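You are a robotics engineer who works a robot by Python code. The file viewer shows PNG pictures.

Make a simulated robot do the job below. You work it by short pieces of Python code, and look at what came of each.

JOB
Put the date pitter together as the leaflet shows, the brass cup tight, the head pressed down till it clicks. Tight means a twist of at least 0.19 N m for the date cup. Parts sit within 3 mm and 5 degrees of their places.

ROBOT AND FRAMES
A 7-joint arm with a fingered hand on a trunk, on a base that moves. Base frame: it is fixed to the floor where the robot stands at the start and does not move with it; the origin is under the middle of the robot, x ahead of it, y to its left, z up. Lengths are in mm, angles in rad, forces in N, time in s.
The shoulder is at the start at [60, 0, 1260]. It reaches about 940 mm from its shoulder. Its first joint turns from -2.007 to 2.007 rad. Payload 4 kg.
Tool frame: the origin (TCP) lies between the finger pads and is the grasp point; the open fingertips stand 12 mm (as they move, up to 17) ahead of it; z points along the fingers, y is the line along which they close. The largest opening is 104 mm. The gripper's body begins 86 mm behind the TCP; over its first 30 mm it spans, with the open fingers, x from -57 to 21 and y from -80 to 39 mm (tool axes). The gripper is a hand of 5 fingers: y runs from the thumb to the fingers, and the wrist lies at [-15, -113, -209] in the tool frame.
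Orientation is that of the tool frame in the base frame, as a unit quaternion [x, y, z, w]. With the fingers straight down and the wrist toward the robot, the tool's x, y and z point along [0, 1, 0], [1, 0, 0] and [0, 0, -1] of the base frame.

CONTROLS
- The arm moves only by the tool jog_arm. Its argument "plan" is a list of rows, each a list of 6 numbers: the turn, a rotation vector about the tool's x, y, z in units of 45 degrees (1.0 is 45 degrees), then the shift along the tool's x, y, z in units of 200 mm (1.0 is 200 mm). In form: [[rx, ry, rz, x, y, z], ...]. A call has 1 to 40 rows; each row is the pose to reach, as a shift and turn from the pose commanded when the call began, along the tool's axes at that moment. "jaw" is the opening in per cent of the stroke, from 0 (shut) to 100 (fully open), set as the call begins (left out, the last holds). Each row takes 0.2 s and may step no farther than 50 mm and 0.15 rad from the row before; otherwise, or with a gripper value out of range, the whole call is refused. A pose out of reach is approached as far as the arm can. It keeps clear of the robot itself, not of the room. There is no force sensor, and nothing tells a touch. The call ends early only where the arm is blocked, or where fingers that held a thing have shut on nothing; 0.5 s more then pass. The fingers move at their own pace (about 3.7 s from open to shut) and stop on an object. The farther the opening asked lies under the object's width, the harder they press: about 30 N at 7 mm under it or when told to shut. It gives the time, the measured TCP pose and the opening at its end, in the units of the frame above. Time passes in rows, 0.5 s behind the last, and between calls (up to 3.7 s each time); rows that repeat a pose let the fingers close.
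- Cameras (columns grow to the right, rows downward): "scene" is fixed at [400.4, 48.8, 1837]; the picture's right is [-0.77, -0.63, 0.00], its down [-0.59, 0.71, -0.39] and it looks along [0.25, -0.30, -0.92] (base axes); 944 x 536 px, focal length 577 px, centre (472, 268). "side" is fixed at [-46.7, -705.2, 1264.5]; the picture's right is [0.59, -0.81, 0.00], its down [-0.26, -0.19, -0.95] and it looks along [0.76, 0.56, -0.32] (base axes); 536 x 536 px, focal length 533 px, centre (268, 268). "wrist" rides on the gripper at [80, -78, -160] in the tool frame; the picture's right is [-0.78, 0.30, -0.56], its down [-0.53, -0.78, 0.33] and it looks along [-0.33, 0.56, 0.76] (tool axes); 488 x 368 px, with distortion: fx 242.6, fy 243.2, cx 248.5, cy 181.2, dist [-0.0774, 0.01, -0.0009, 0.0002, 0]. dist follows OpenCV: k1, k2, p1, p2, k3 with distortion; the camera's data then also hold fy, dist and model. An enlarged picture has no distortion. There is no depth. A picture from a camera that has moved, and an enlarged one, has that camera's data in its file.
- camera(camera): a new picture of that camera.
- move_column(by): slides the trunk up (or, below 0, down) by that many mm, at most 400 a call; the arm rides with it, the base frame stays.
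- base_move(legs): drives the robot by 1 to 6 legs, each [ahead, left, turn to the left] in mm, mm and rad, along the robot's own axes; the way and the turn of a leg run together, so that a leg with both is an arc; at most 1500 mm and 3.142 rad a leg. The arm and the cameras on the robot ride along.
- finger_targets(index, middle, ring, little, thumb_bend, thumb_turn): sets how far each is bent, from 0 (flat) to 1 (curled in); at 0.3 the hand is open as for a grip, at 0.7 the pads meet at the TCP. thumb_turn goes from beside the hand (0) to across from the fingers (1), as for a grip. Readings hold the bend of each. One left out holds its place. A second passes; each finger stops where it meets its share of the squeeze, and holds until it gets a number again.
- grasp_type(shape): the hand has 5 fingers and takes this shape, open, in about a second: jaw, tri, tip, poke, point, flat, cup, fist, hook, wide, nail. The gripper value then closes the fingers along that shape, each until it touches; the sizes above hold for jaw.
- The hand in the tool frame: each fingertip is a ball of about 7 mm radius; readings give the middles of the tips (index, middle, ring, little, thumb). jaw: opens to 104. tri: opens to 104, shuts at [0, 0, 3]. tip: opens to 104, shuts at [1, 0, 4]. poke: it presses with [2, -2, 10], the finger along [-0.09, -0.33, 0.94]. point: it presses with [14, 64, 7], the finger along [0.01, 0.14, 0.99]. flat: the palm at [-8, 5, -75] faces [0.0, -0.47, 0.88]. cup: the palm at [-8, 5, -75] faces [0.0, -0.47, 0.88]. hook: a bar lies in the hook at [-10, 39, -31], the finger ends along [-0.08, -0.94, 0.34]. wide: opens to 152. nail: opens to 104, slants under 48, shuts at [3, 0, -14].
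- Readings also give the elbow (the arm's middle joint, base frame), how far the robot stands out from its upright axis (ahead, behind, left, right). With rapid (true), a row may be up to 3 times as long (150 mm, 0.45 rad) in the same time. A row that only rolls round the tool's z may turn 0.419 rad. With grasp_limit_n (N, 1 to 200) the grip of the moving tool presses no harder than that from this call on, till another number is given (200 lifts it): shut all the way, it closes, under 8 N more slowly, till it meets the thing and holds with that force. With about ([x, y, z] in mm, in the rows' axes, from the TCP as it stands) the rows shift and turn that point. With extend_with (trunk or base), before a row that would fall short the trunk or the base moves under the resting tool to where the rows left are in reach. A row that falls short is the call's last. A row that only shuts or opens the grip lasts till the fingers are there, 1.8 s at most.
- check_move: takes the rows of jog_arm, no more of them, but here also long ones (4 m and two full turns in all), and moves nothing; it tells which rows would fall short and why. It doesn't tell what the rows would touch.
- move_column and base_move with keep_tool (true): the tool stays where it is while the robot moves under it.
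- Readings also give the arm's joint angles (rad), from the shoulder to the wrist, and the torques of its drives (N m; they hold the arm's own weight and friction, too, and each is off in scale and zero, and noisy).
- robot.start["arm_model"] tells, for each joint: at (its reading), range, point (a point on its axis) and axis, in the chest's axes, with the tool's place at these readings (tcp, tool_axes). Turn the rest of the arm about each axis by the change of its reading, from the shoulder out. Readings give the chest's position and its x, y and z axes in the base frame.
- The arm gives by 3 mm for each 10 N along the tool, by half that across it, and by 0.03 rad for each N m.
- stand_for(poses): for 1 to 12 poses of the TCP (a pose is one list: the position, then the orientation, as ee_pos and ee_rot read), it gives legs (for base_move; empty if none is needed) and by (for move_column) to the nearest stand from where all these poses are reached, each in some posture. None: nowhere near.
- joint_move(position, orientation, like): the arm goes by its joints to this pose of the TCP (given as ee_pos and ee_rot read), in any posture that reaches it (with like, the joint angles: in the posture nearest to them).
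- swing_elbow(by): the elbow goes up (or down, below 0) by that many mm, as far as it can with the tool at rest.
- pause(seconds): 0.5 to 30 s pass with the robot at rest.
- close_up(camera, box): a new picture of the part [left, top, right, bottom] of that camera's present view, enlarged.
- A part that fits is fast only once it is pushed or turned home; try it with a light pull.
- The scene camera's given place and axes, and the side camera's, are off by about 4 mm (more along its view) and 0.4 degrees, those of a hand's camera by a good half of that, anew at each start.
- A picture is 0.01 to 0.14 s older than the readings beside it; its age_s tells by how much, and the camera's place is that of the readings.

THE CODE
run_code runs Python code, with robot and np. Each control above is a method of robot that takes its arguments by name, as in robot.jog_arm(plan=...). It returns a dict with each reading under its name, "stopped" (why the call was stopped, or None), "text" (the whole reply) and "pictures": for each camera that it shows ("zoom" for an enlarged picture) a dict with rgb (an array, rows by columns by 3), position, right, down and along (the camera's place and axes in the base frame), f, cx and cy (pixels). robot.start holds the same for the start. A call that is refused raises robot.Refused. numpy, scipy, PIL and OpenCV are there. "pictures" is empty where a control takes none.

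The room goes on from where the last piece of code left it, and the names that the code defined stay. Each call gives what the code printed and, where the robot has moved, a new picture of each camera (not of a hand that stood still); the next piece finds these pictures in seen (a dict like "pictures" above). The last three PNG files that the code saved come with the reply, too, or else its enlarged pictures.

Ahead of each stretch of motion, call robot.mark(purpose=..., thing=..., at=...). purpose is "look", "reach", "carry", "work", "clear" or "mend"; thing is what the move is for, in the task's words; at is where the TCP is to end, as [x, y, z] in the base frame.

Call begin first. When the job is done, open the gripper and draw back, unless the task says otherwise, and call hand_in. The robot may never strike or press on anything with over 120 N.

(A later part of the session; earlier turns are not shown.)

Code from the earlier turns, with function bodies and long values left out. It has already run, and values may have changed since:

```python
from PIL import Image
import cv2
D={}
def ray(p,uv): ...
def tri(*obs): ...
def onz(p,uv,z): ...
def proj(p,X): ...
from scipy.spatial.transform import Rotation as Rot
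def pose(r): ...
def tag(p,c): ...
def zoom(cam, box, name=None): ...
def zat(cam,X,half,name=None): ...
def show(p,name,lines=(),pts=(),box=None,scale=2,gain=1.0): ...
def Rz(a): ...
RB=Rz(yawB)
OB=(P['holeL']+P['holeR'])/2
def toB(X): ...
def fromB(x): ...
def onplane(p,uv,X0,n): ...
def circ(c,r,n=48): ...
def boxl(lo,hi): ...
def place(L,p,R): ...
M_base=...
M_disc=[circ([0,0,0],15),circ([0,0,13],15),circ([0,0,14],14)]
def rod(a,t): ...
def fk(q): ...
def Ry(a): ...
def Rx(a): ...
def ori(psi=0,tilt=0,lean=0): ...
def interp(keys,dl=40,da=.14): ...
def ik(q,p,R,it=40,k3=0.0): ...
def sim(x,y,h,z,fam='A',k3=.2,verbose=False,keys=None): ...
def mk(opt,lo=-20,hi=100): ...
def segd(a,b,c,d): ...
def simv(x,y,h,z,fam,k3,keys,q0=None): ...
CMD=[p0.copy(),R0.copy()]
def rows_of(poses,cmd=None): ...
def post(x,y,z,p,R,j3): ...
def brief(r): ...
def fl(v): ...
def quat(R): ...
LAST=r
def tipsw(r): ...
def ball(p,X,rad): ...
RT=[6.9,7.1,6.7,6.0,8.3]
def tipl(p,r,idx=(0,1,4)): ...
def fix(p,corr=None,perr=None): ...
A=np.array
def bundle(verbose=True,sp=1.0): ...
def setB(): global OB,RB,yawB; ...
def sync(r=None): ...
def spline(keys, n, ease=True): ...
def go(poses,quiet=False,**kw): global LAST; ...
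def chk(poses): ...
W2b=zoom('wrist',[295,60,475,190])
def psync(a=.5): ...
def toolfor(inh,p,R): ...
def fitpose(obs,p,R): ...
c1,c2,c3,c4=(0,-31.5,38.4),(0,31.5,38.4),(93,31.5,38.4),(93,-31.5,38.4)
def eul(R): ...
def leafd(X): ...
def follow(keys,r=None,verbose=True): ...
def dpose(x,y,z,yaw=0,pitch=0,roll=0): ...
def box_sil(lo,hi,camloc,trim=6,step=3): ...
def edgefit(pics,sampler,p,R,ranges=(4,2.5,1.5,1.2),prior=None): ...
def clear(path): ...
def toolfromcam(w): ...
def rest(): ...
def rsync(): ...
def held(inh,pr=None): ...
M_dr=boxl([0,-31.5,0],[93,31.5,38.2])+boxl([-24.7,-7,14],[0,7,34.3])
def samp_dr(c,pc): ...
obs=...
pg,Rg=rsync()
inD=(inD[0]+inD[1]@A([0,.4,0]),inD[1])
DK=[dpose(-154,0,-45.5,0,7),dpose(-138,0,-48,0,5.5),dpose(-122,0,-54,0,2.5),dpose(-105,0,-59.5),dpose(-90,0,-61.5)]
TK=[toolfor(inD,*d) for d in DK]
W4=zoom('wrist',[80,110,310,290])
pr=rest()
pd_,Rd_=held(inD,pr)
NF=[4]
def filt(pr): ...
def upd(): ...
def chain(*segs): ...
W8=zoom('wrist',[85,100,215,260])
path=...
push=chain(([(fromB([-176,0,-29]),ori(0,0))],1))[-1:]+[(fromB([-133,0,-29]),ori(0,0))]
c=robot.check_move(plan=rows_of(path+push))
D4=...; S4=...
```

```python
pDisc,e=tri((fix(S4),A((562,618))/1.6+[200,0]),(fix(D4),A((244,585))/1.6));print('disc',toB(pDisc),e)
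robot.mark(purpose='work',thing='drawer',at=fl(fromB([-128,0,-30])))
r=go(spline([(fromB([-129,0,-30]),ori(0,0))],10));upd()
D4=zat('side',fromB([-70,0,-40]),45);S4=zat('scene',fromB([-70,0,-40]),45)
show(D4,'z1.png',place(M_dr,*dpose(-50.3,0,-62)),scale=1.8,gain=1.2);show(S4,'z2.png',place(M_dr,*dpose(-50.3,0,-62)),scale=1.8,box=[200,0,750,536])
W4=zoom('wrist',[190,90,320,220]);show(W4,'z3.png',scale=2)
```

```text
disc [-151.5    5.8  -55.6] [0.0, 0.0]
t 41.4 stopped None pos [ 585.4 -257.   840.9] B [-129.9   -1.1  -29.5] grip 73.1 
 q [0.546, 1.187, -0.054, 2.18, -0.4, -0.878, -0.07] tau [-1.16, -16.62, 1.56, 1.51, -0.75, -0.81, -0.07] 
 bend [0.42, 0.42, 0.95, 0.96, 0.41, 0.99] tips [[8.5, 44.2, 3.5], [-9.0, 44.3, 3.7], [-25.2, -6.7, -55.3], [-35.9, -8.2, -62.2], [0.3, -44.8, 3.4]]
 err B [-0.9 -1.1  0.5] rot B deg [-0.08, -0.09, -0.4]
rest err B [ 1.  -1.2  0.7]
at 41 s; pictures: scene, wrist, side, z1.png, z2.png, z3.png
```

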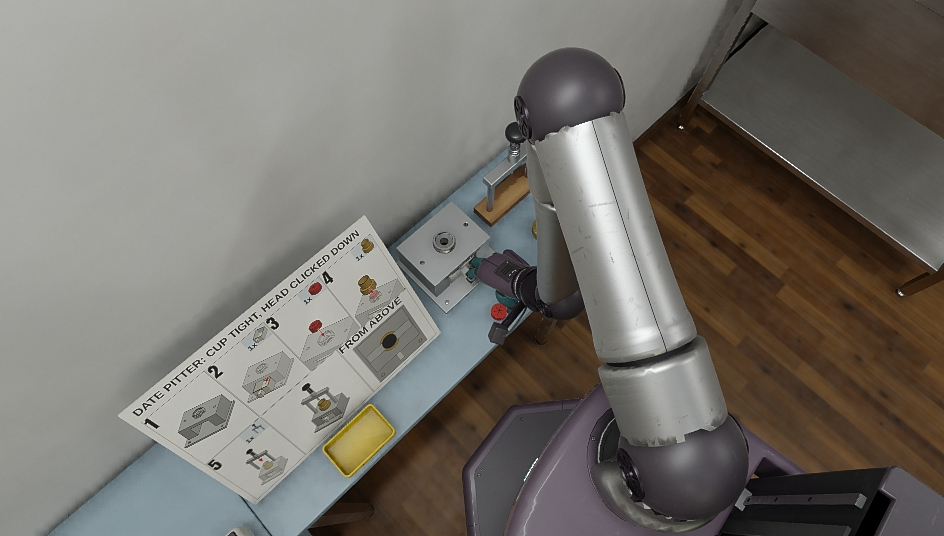

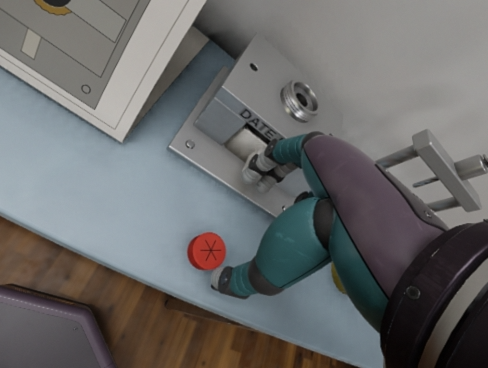

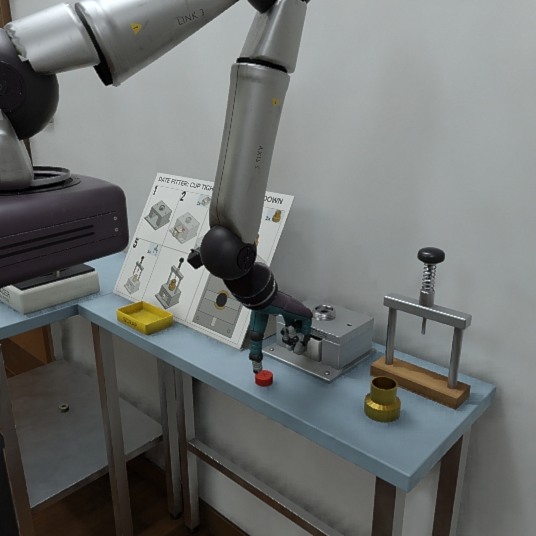

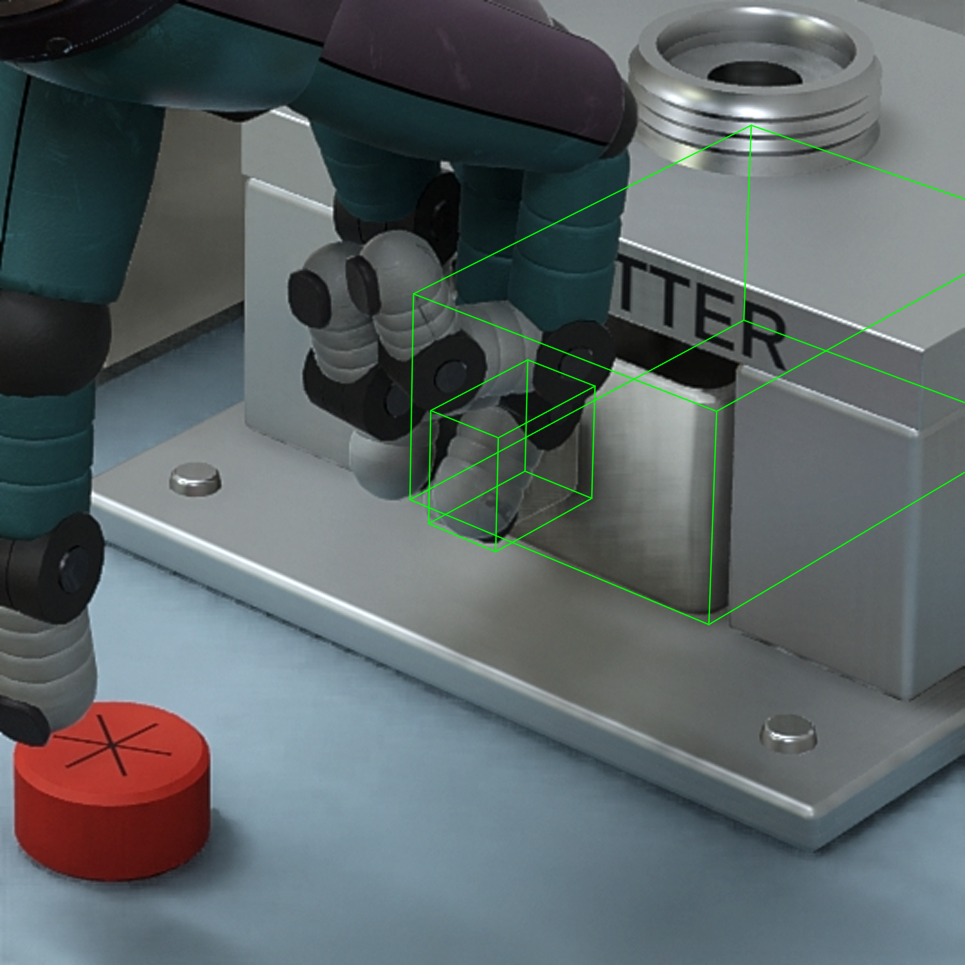

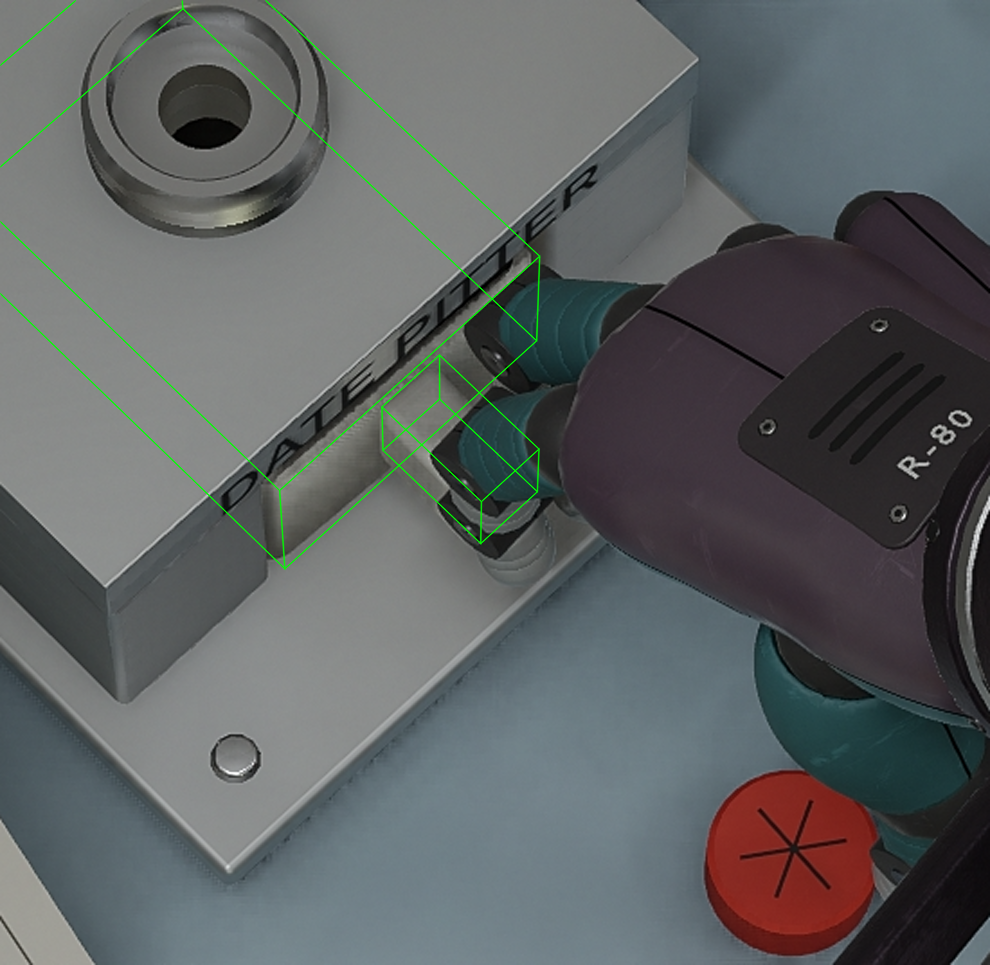

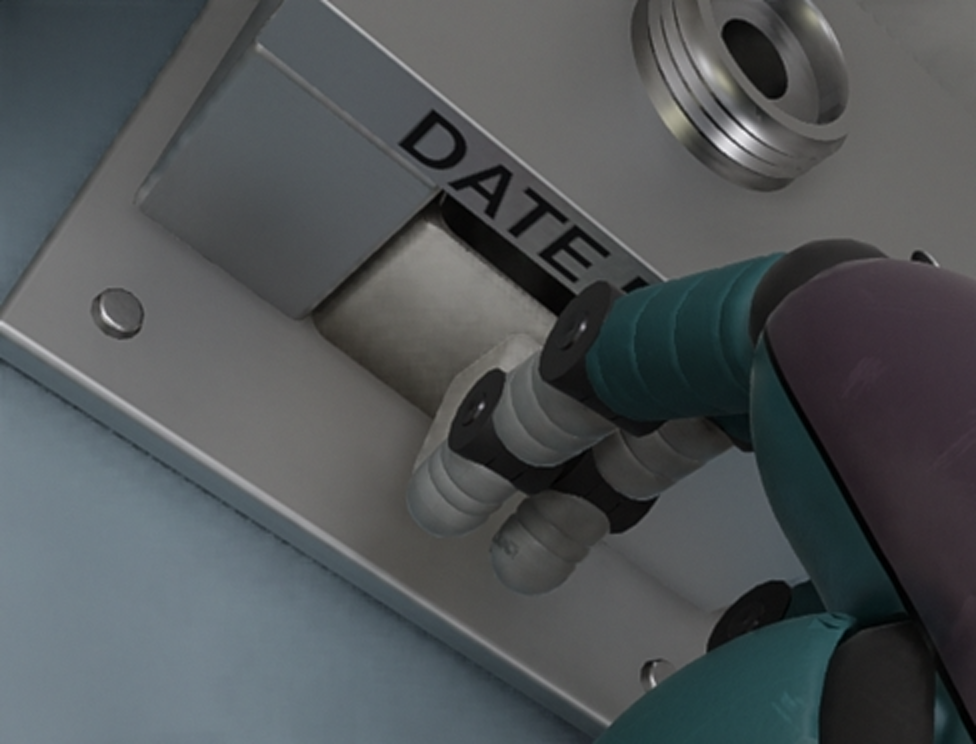

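```python
Da,Sa=D4,S4
r=go(spline([(CMD[0]+RB@A([2.2,0,0]),CMD[1])],2))
D4=zat('side',fromB([-70,0,-40]),45);S4=zat('scene',fromB([-70,0,-40]),45)
def pair(a,b,box,name,scale=4,gain=1.3):
    im=np.hstack([np.asarray(x['rgb'])[box[1]:box[3],box[0]:box[2]] for x in (a,b)]).astype(float)*gain
    Image.fromarray(cv2.resize(np.clip(im,0,255).astype(np.uint8),None,fx=scale,fy=scale,interpolation=cv2.INTER_CUBIC)).save(name)
pair(Da,D4,[280,180,430,370],'z1.png');pair(Sa,S4,[330,180,480,340],'z2.png')
```

```text
t 42.5 stopped None pos [ 589.4 -257.   842.2] B [-126.    -0.6  -28.2] grip 73.8 
 q [0.546, 1.185, -0.054, 2.176, -0.4, -0.871, -0.066] tau [-0.11, -16.99, 1.83, 0.37, -0.76, -1.32, -0.07] 
 bend [0.42, 0.42, 0.95, 0.96, 0.41, 0.99] tips [[9.1, 42.7, 3.9], [-8.5, 43.3, 4.1], [-25.2, -6.7, -55.3], [-35.9, -8.2, -62.2], [0.3, -44.8, 3.4]]
 err B [ 0.8 -0.3  1.7] rot B deg [-0.14, 0.03, -0.26]
at 42 s; pictures: scene, wrist, side, z1.png, z2.png
```

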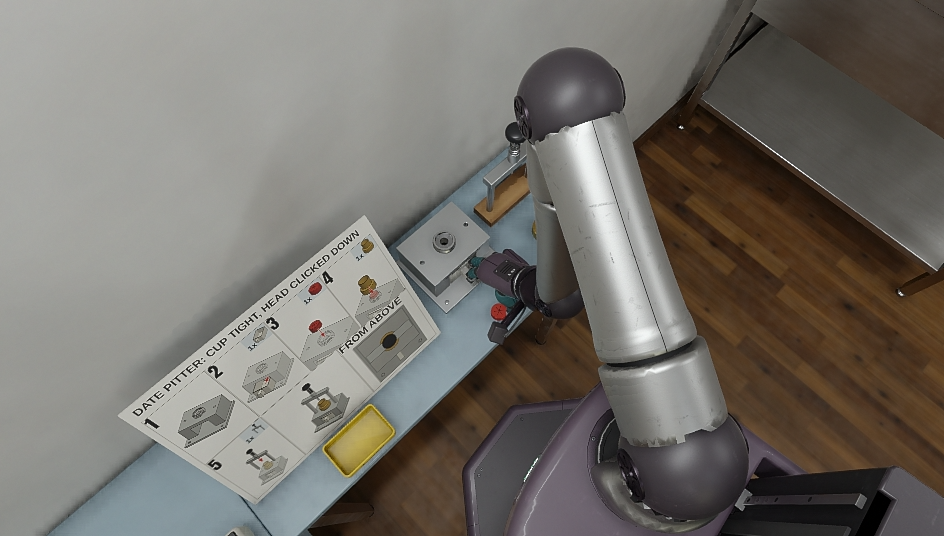

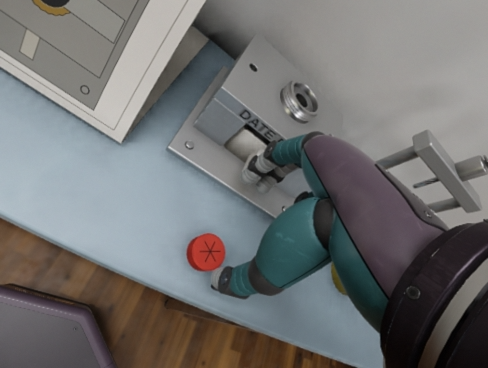

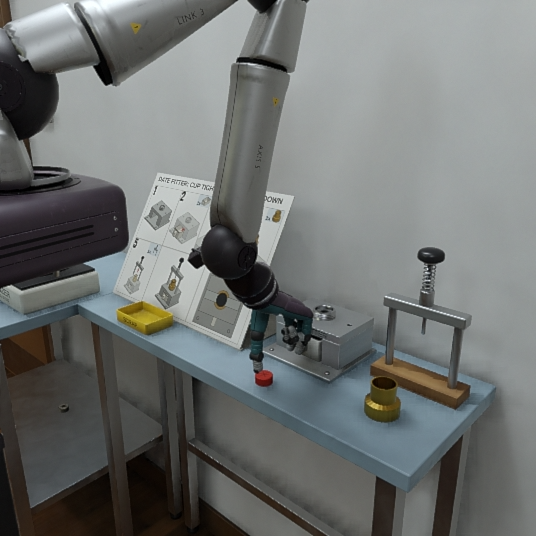

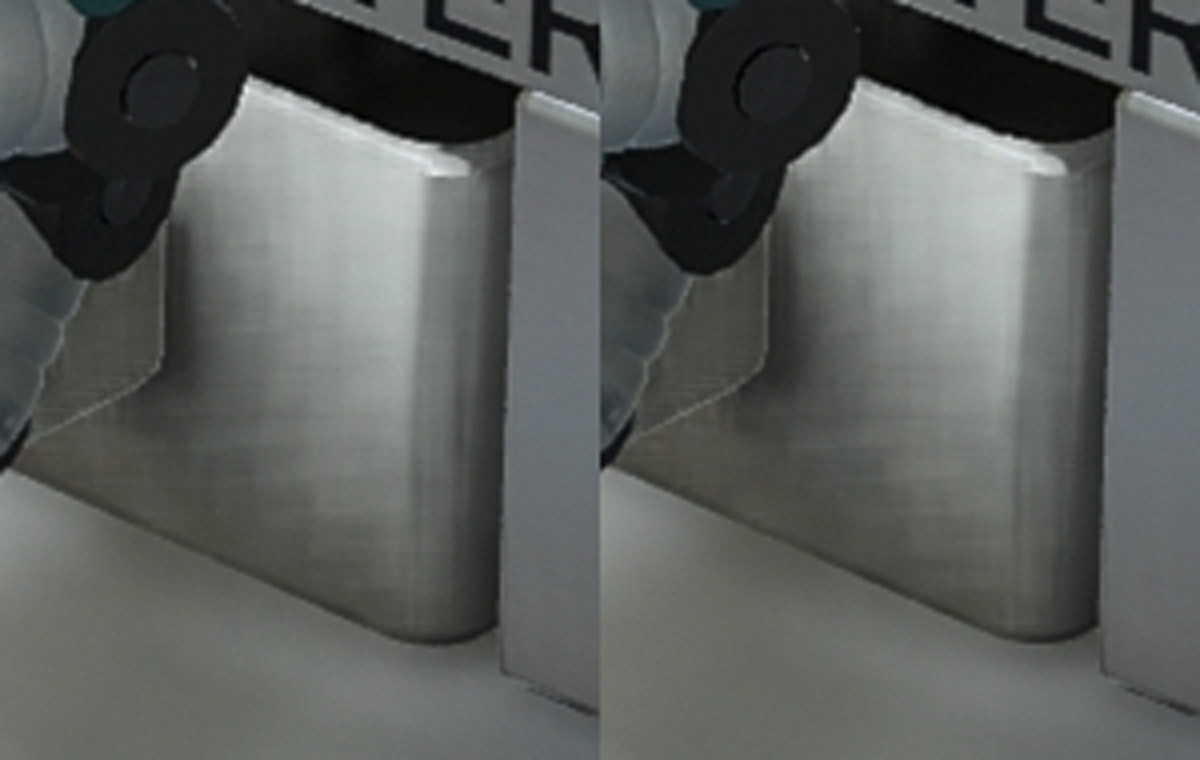

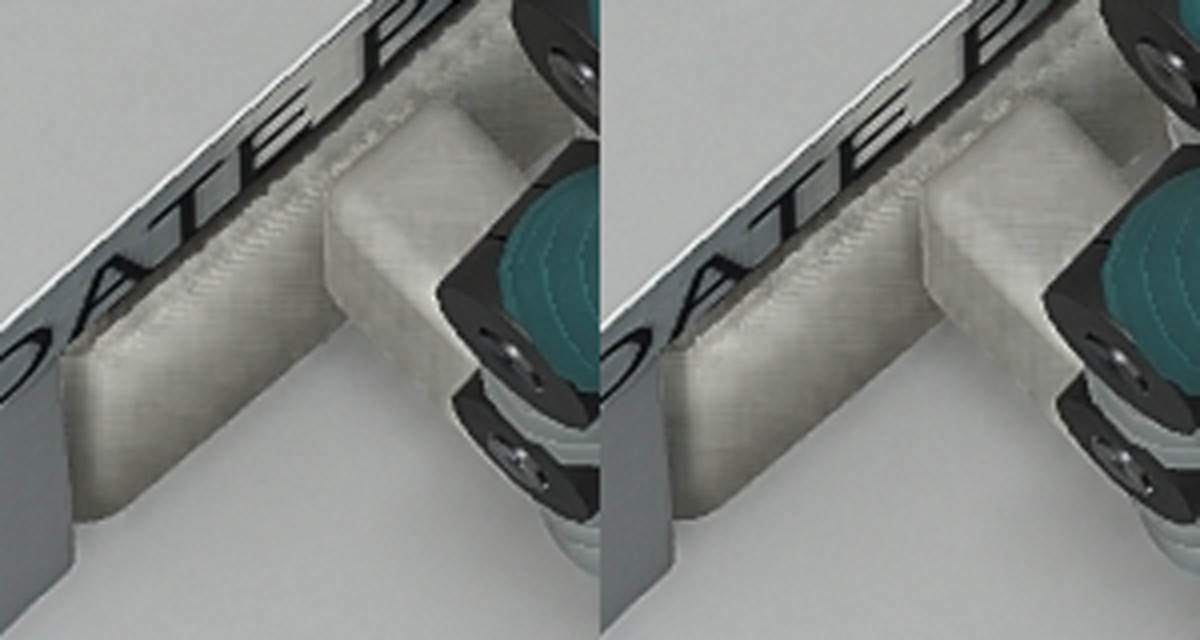

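```python
print('seat',toB(tri((fix(W8),A((493.5,299))/2),(fix(Sa),A((205,107))/1.8+[200,0]),(fix(W2b),A((585,347))/2.5),(fix(D['open']),A((682,264))/2))[0]))
gC=fromB([-151.5,5.8,-57]);RC_=ori(8)
robot.mark(purpose='reach',thing='red disc',at=fl(gC))
r=go(spline([(fromB([-140,2,-30]),ori(2)),(fromB([-151,5.6,-38]),ori(7)),(gC+[0,0,3],RC_)],8),jaw=41);upd()
D4=zat('side',gC,40);S4=zat('scene',gC,45);W4=zoom('wrist',[195,165,305,275])
def tipc(p,idx=(0,1,4)): return [ball(p,CMD[0]+CMD[1]@A(LAST['fingertips'][i]),RT[i]) for i in idx]
Ld=place(M_disc,fromB([-151.5,5.8,-69.7]),np.eye(3))
show(D4,'z1.png',Ld+tipc(D4),scale=1.6,gain=1.2);show(S4,'z2.png',Ld+tipc(S4),scale=1.6,box=[200,0,750,536]);show(W4,'z3.png',Ld,scale=2)
```

```text
seat [-0.5  0.1  7.9]
t 44.6 stopped None pos [ 565.8 -246.6  815.5] B [-150.6    7.1  -54.9] grip 42.4 
 q [0.585, 1.279, -0.082, 2.152, -0.546, -0.93, -0.138] tau [1.11, -16.68, -0.88, 2.42, 0.01, -0.91, -0.1] 
 bend [0.53, 0.54, 0.95, 0.96, 0.54, 1.0] tips [[7.2, 29.2, 3.5], [-8.9, 28.9, 3.7], [-25.1, -6.9, -56.3], [-35.9, -8.2, -62.2], [-0.5, -29.5, 3.1]]
 err B [ 0.9  1.3 -0.9] rot B deg [0.0, 0.0, 0.03]
rest err B [ 3.4  0.  -0.3]
at 45 s; pictures: scene, wrist, side, z1.png, z2.png, z3.png
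```

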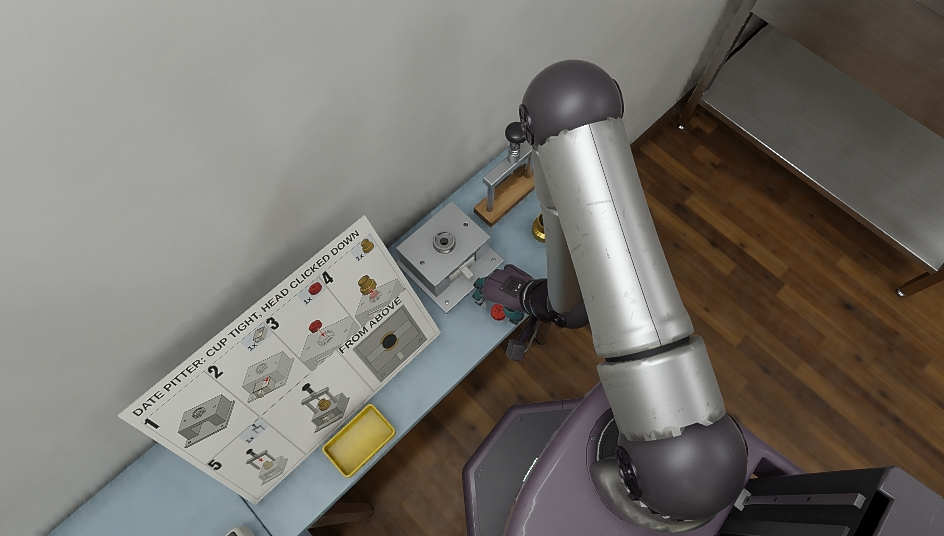

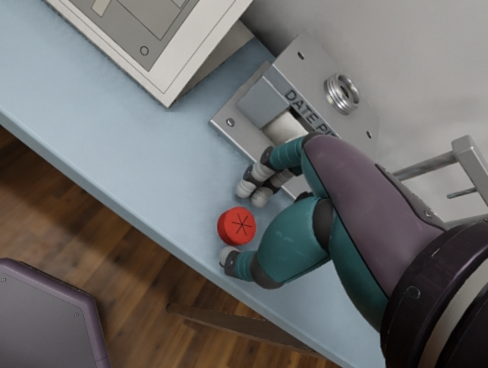

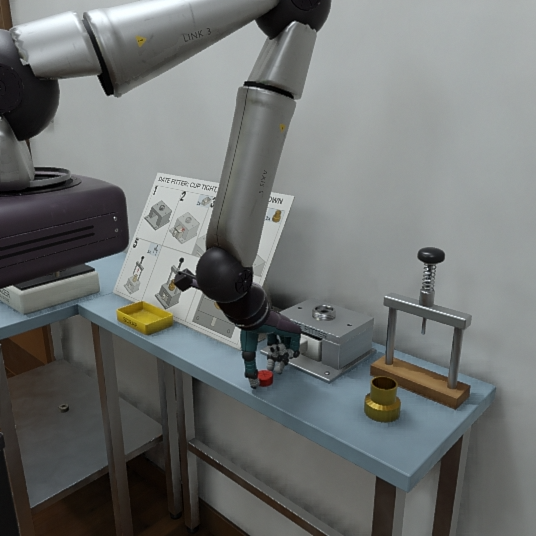

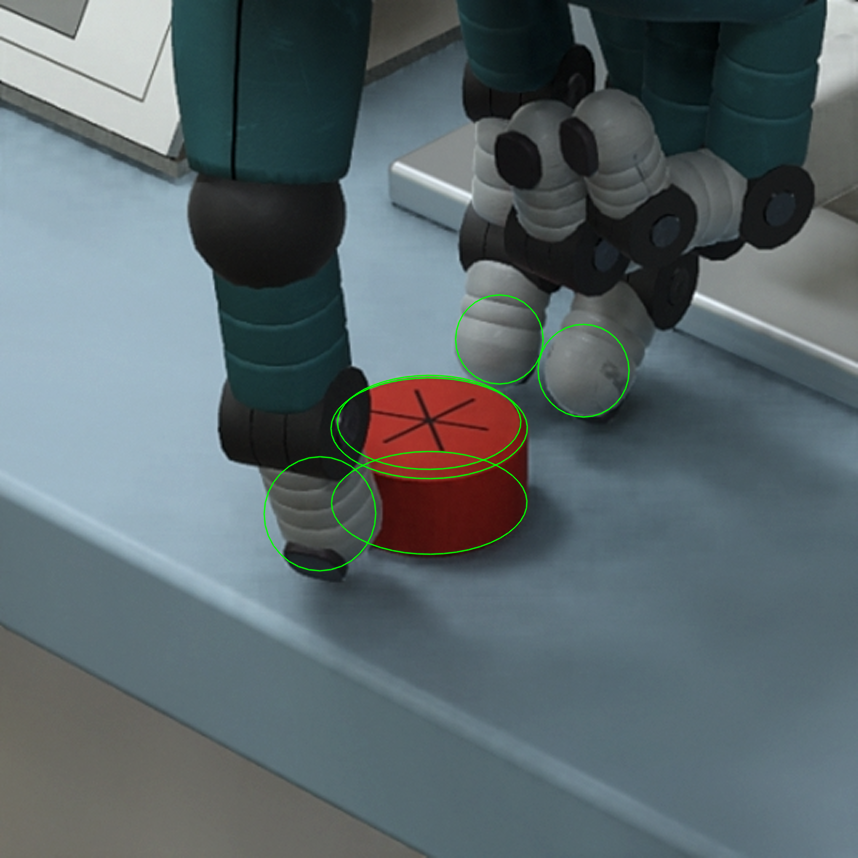

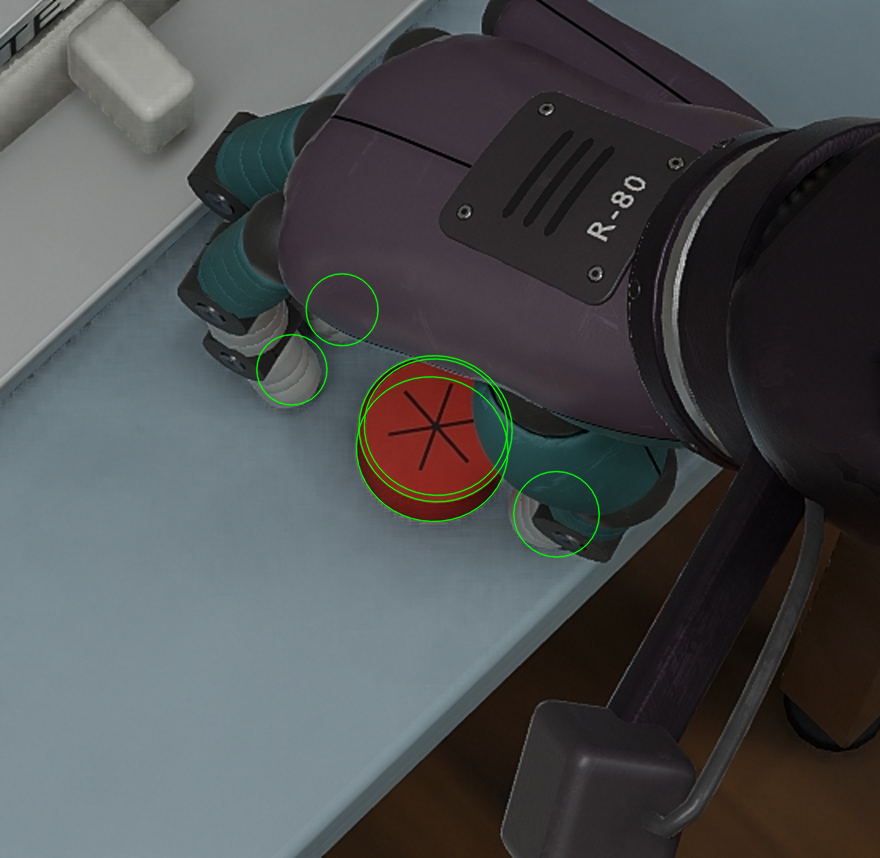

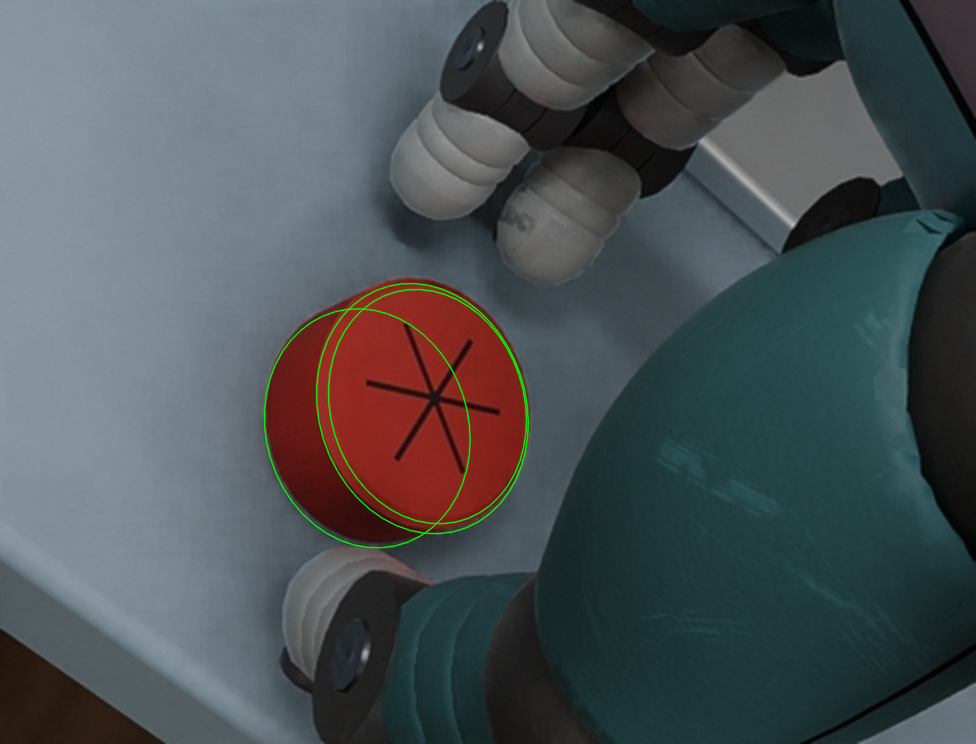

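```python
CMD[0]=CMD[0]+RB@A([.4,.2,0])
g=gC+RC_@A([.5,-1,0])
r=go([((CMD[0]+2*g)/3,RC_),(g,RC_),(g,RC_),(g,RC_)],jaw=15,grasp_limit_n=8);upd()
D4=zat('side',gC,40);W4=zoom('wrist',[195,165,305,275])
show(D4,'z1.png',Ld+tipc(D4),scale=1.6,gain=1.2);show(W4,'z2.png',scale=2)
if 22<r['grip_width']<31:
    robot.mark(purpose='carry',thing='red disc',at=fl(fromB([0,0,23])))
    r=go(spline([(CMD[0]+[0,0,25],RC_)],4));upd()
    W5=zoom('wrist',[195,165,305,275]);show(W5,'z3.png',scale=2)
```

```text
t 46.1 stopped None pos [ 564.7 -246.3  814.1] B [-151.7    7.3  -56.3] grip 23.1 
 q [0.585, 1.288, -0.082, 2.152, -0.543, -0.941, -0.143] tau [1.11, -15.92, -0.65, 2.72, -0.1, -0.54, -0.18] 
 bend [0.62, 0.62, 1.0, 1.0, 0.61, 1.0] tips [[8.5, 16.8, 3.9], [-9.2, 17.7, 3.1], [-25.0, -6.8, -62.1], [-36.5, -6.6, -66.6], [0.6, -19.4, 1.7]]
 err B [0.9 1.2 0.7] rot B deg [-0.07, -0.09, 0.03]
rest err B [0.9 1.6 0.3]
t 47.4 stopped None pos [ 564.6 -246.6  836.6] B [-151.8    7.   -33.8] grip 22.0 
 q [0.586, 1.208, -0.086, 2.204, -0.562, -0.915, -0.127] tau [1.26, -17.4, -0.87, 2.95, -0.17, -0.76, -0.06] 
 bend [0.62, 0.62, 1.0, 1.0, 0.61, 1.0] tips [[8.5, 16.8, 3.9], [-9.2, 17.7, 3.1], [-24.9, -4.0, -66.7], [-37.0, -6.1, -70.1], [-1.1, -19.0, 3.1]]
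 err B [ 0.6  0.5 -1.9] rot B deg [0.0, 0.0, 0.03]
rest err B [ 1.7  0.5 -2.1]
at 47 s; pictures: scene, wrist, side, z1.png, z2.png, z3.png
```

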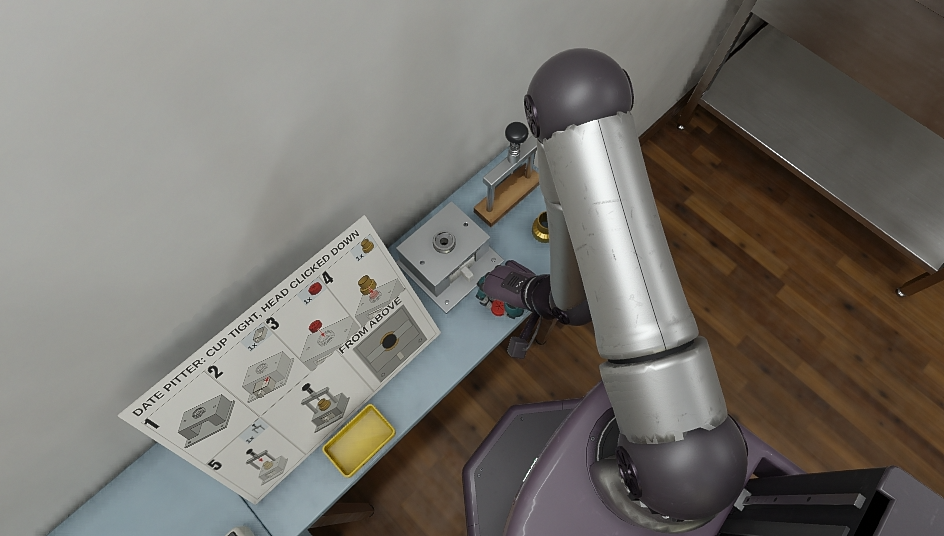

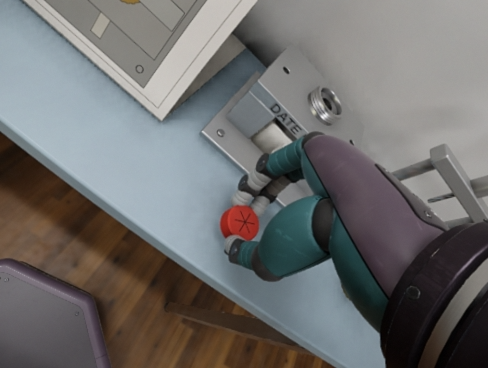

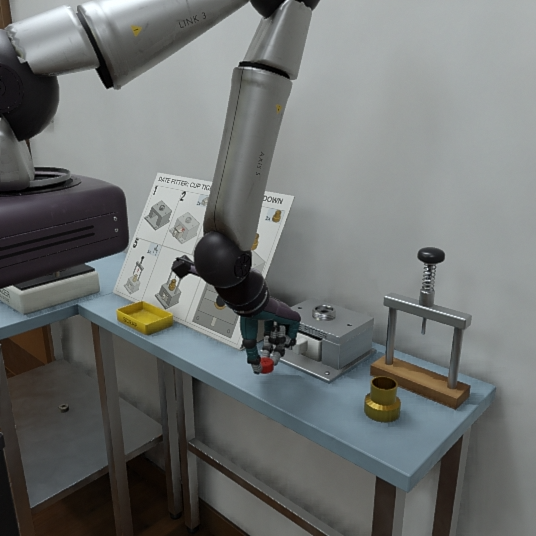

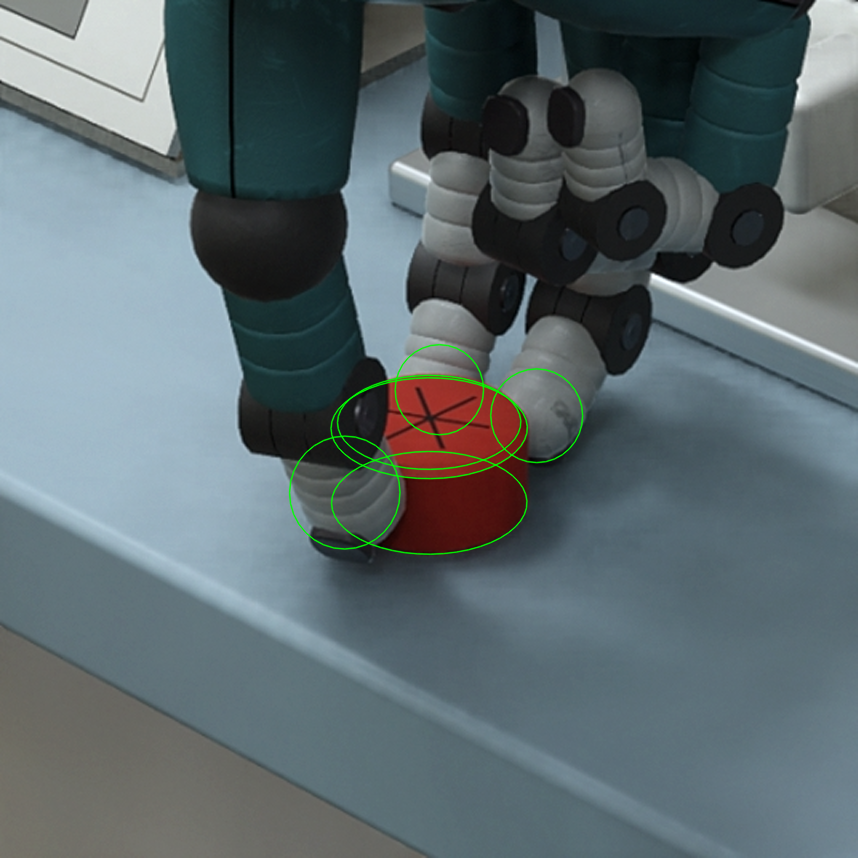

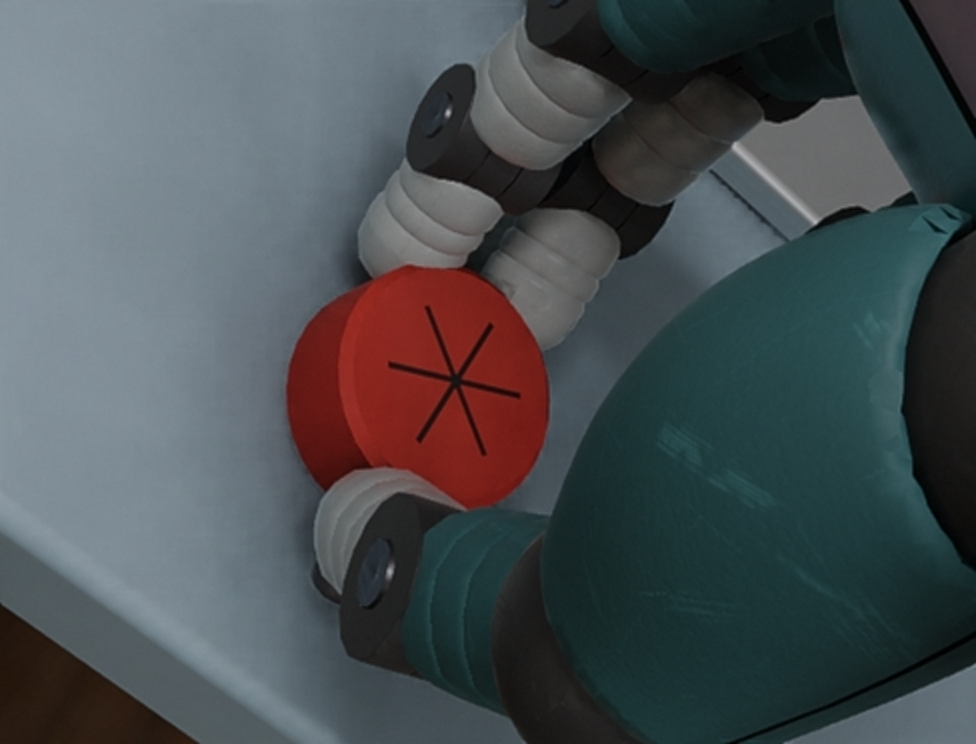

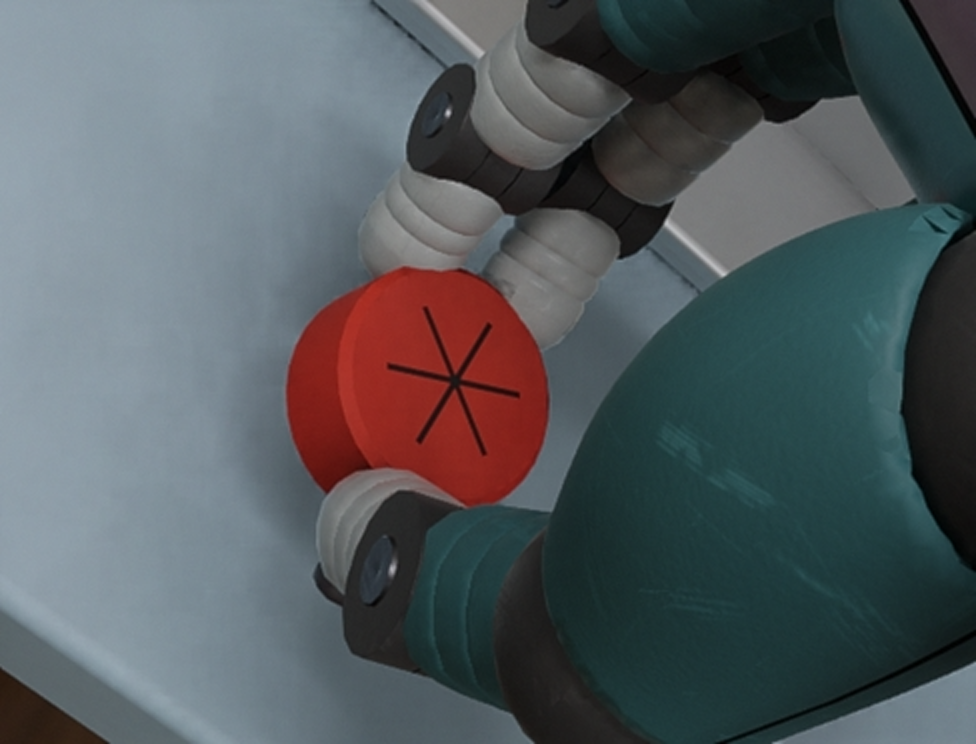

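```python
RC_=ori(15)
path=spline([(fromB([-135,5,15]),ori(9)),(fromB([-70,2,42]),ori(12)),(fromB([-12,0,42]),RC_),(fromB([0,0,32])+RC_@A([0,-.7,0]),RC_)],12)
follow(path[-1:]);r=go(path);upd()
cB=fromB([0,0,22])
D4=zat('side',cB,40);S4=zat('scene',cB,45);W4=zoom('wrist',[180,165,300,285])
Ld=place(M_disc,fromB([0,0,19]),np.eye(3))
show(D4,'z1.png',Ld,scale=3,gain=1.2,box=[120,120,420,420]);show(S4,'z2.png',Ld,scale=3,box=[322,118,622,418]);show(W4,'z3.png',scale=2)
```

```text
[0.62, 1.0, 0.12, 1.89, -0.91, -0.39, 0.22] step 0.11 e 0.000 wrist [-106.4  -44.   241.2] cam [-105.7   59.7  203. ] leaf: wrist 218 cam 143
t 50.3 stopped None pos [ 713.  -269.6  904.6] B [-1.7  0.3 34.2] grip 22.1 
 q [0.613, 0.995, 0.119, 1.894, -0.915, -0.393, 0.234] tau [0.29, -18.33, 0.46, -1.97, 0.19, -0.88, -0.17] 
 bend [0.62, 0.62, 1.0, 1.0, 0.61, 1.0] tips [[8.5, 16.8, 3.9], [-9.2, 17.7, 3.1], [-24.9, -4.0, -66.7], [-37.0, -6.1, -70.1], [-0.2, -18.4, 3.3]]
 err B [-1.1  0.5  2.2] rot B deg [-0.03, 0.16, 0.01]
rest err B [1.5 0.6 2. ]
at 50 s; pictures: scene, wrist, side, z1.png, z2.png, z3.png
```

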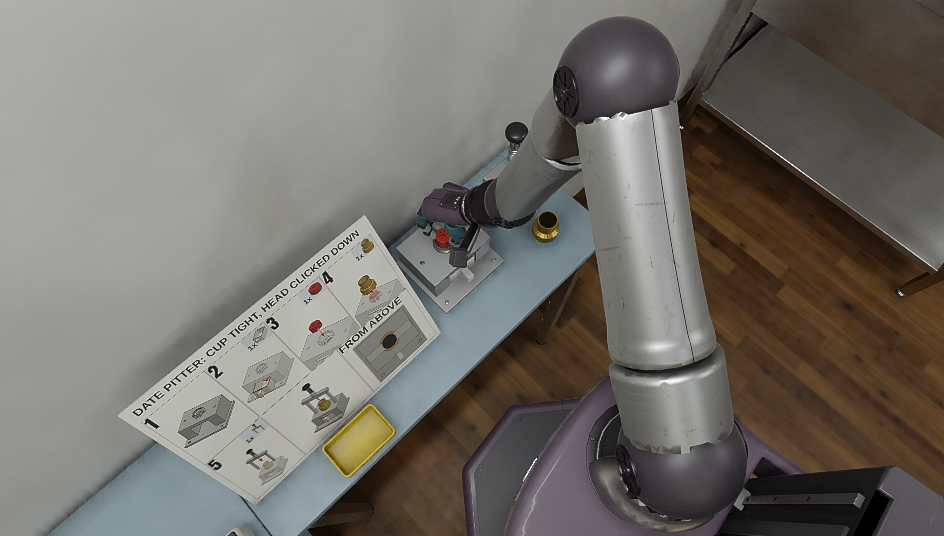

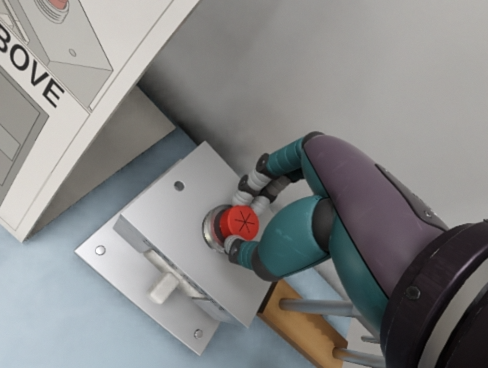

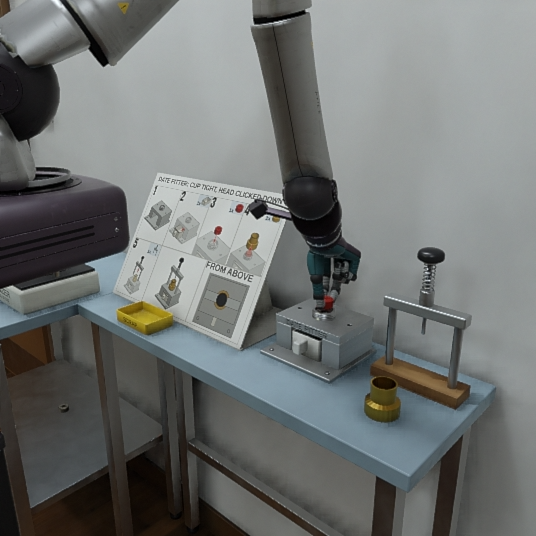

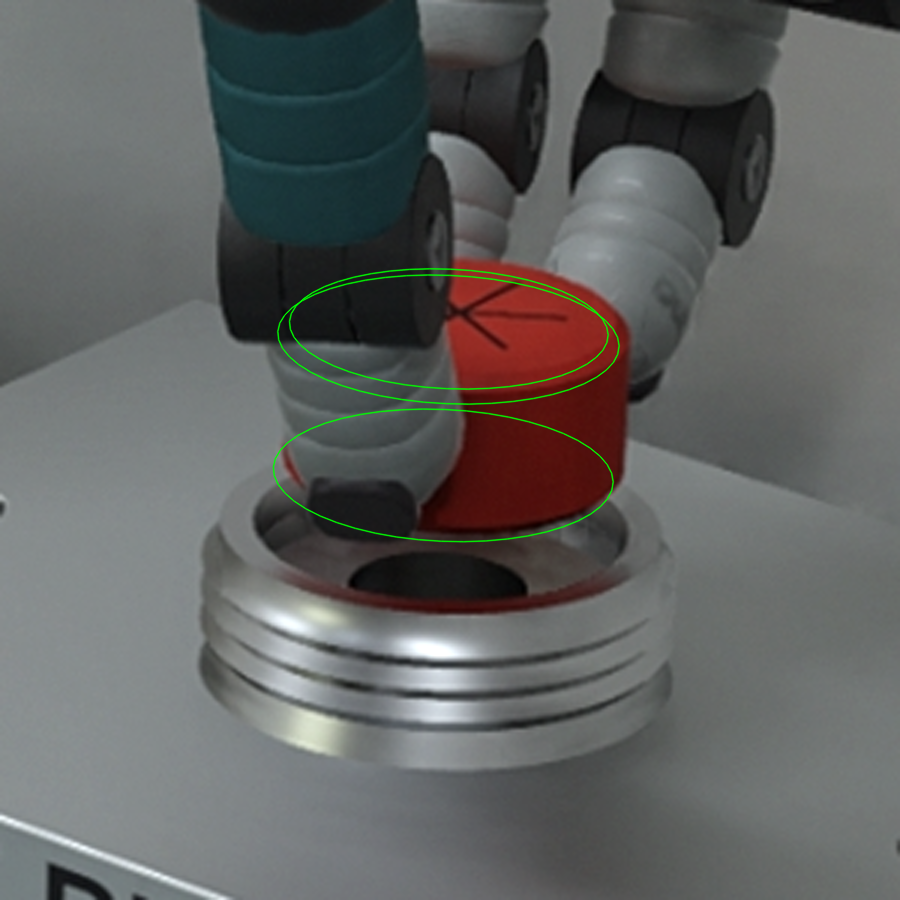

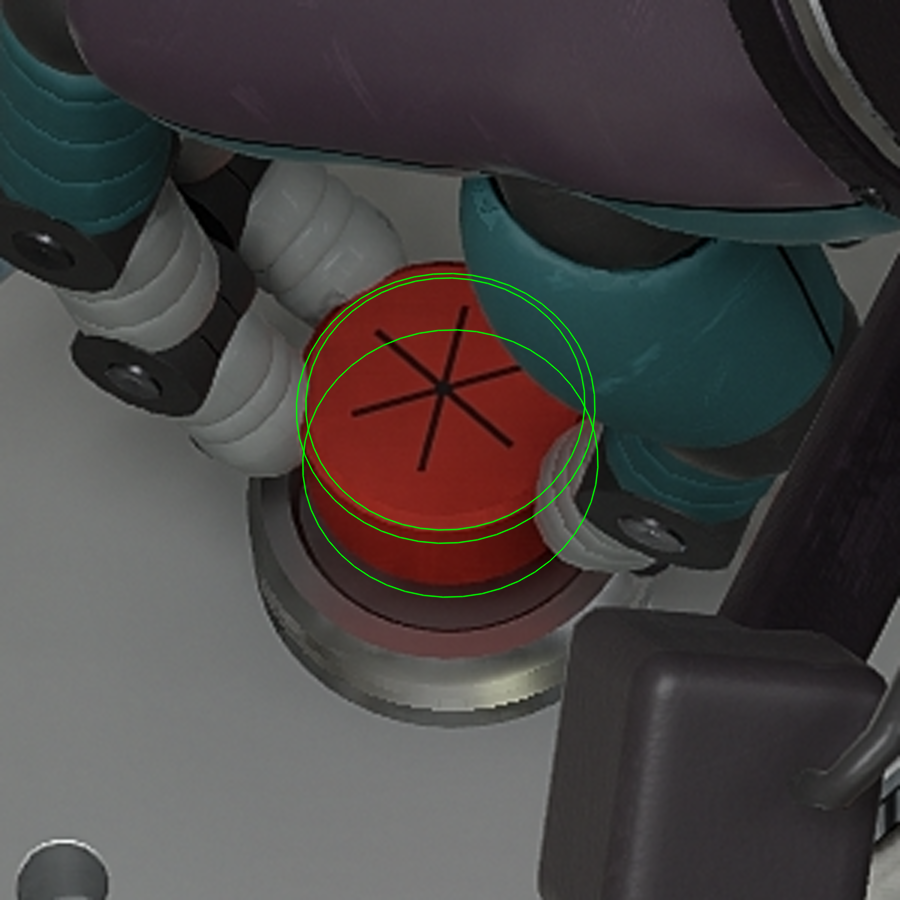

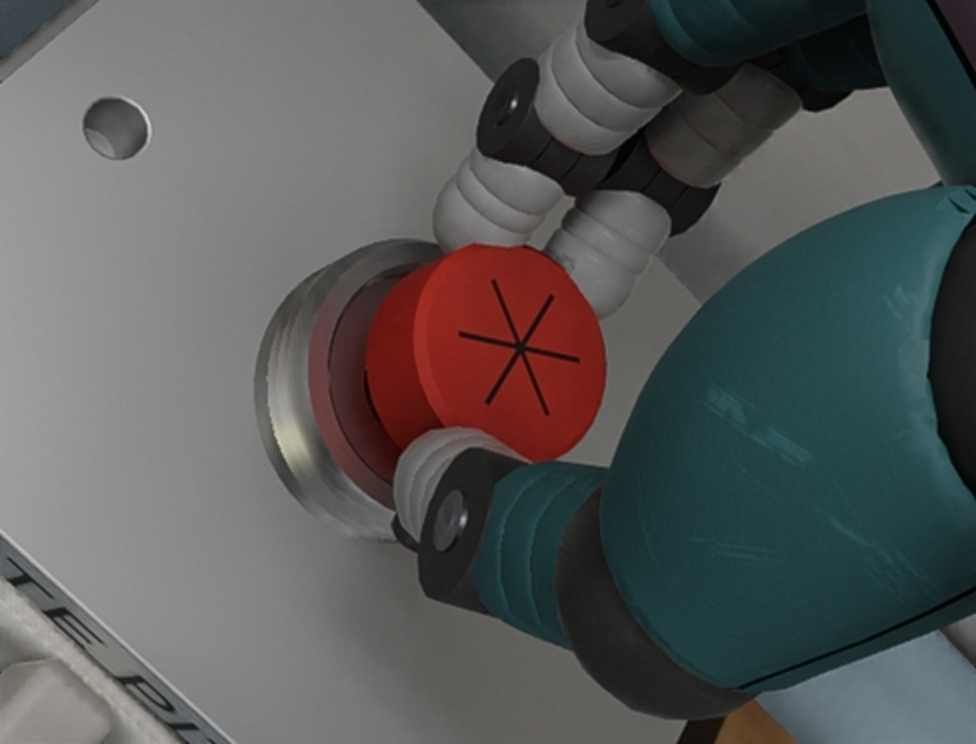

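```python
star,e=tri((fix(D4),A((461,313))/3+120),(fix(S4),A((443,388))/3+[322,118]));print(toB(star),e)
d=fromB([-.3,0.1,25.8])-star
r=go(spline([(CMD[0]+d*[1,1,.45],CMD[1]),(CMD[0]+d,CMD[1])],5))
D4=zat('side',cB,40);S4=zat('scene',cB,45)
Ld=place(M_disc,fromB([-.3,.1,11.8]),np.eye(3))
show(D4,'z1.png',Ld,scale=3,gain=1.2,box=[120,120,420,420]);show(S4,'z2.png',Ld,scale=3,box=[322,118,622,418])
```

```text
[ 1.  -0.6 34.3] [0.0, 0.0]
t 51.6 stopped None pos [ 711.9 -269.1  896. ] B [-2.9  0.7 25.6] grip 22.5 
 q [0.6, 1.014, 0.105, 1.888, -0.89, -0.414, 0.215] tau [0.03, -17.62, 0.06, -1.85, 0.1, -0.59, -0.18] 
 bend [0.63, 0.62, 1.0, 1.0, 0.61, 1.0] tips [[8.5, 16.8, 3.9], [-8.3, 17.8, 3.0], [-24.9, -4.0, -66.7], [-37.0, -6.1, -70.1], [-1.0, -19.4, 2.4]]
 err B [-1.   0.   1.7] rot B deg [0.0, -0.03, 0.03]
at 52 s; pictures: scene, wrist, side, z1.png, z2.png
```

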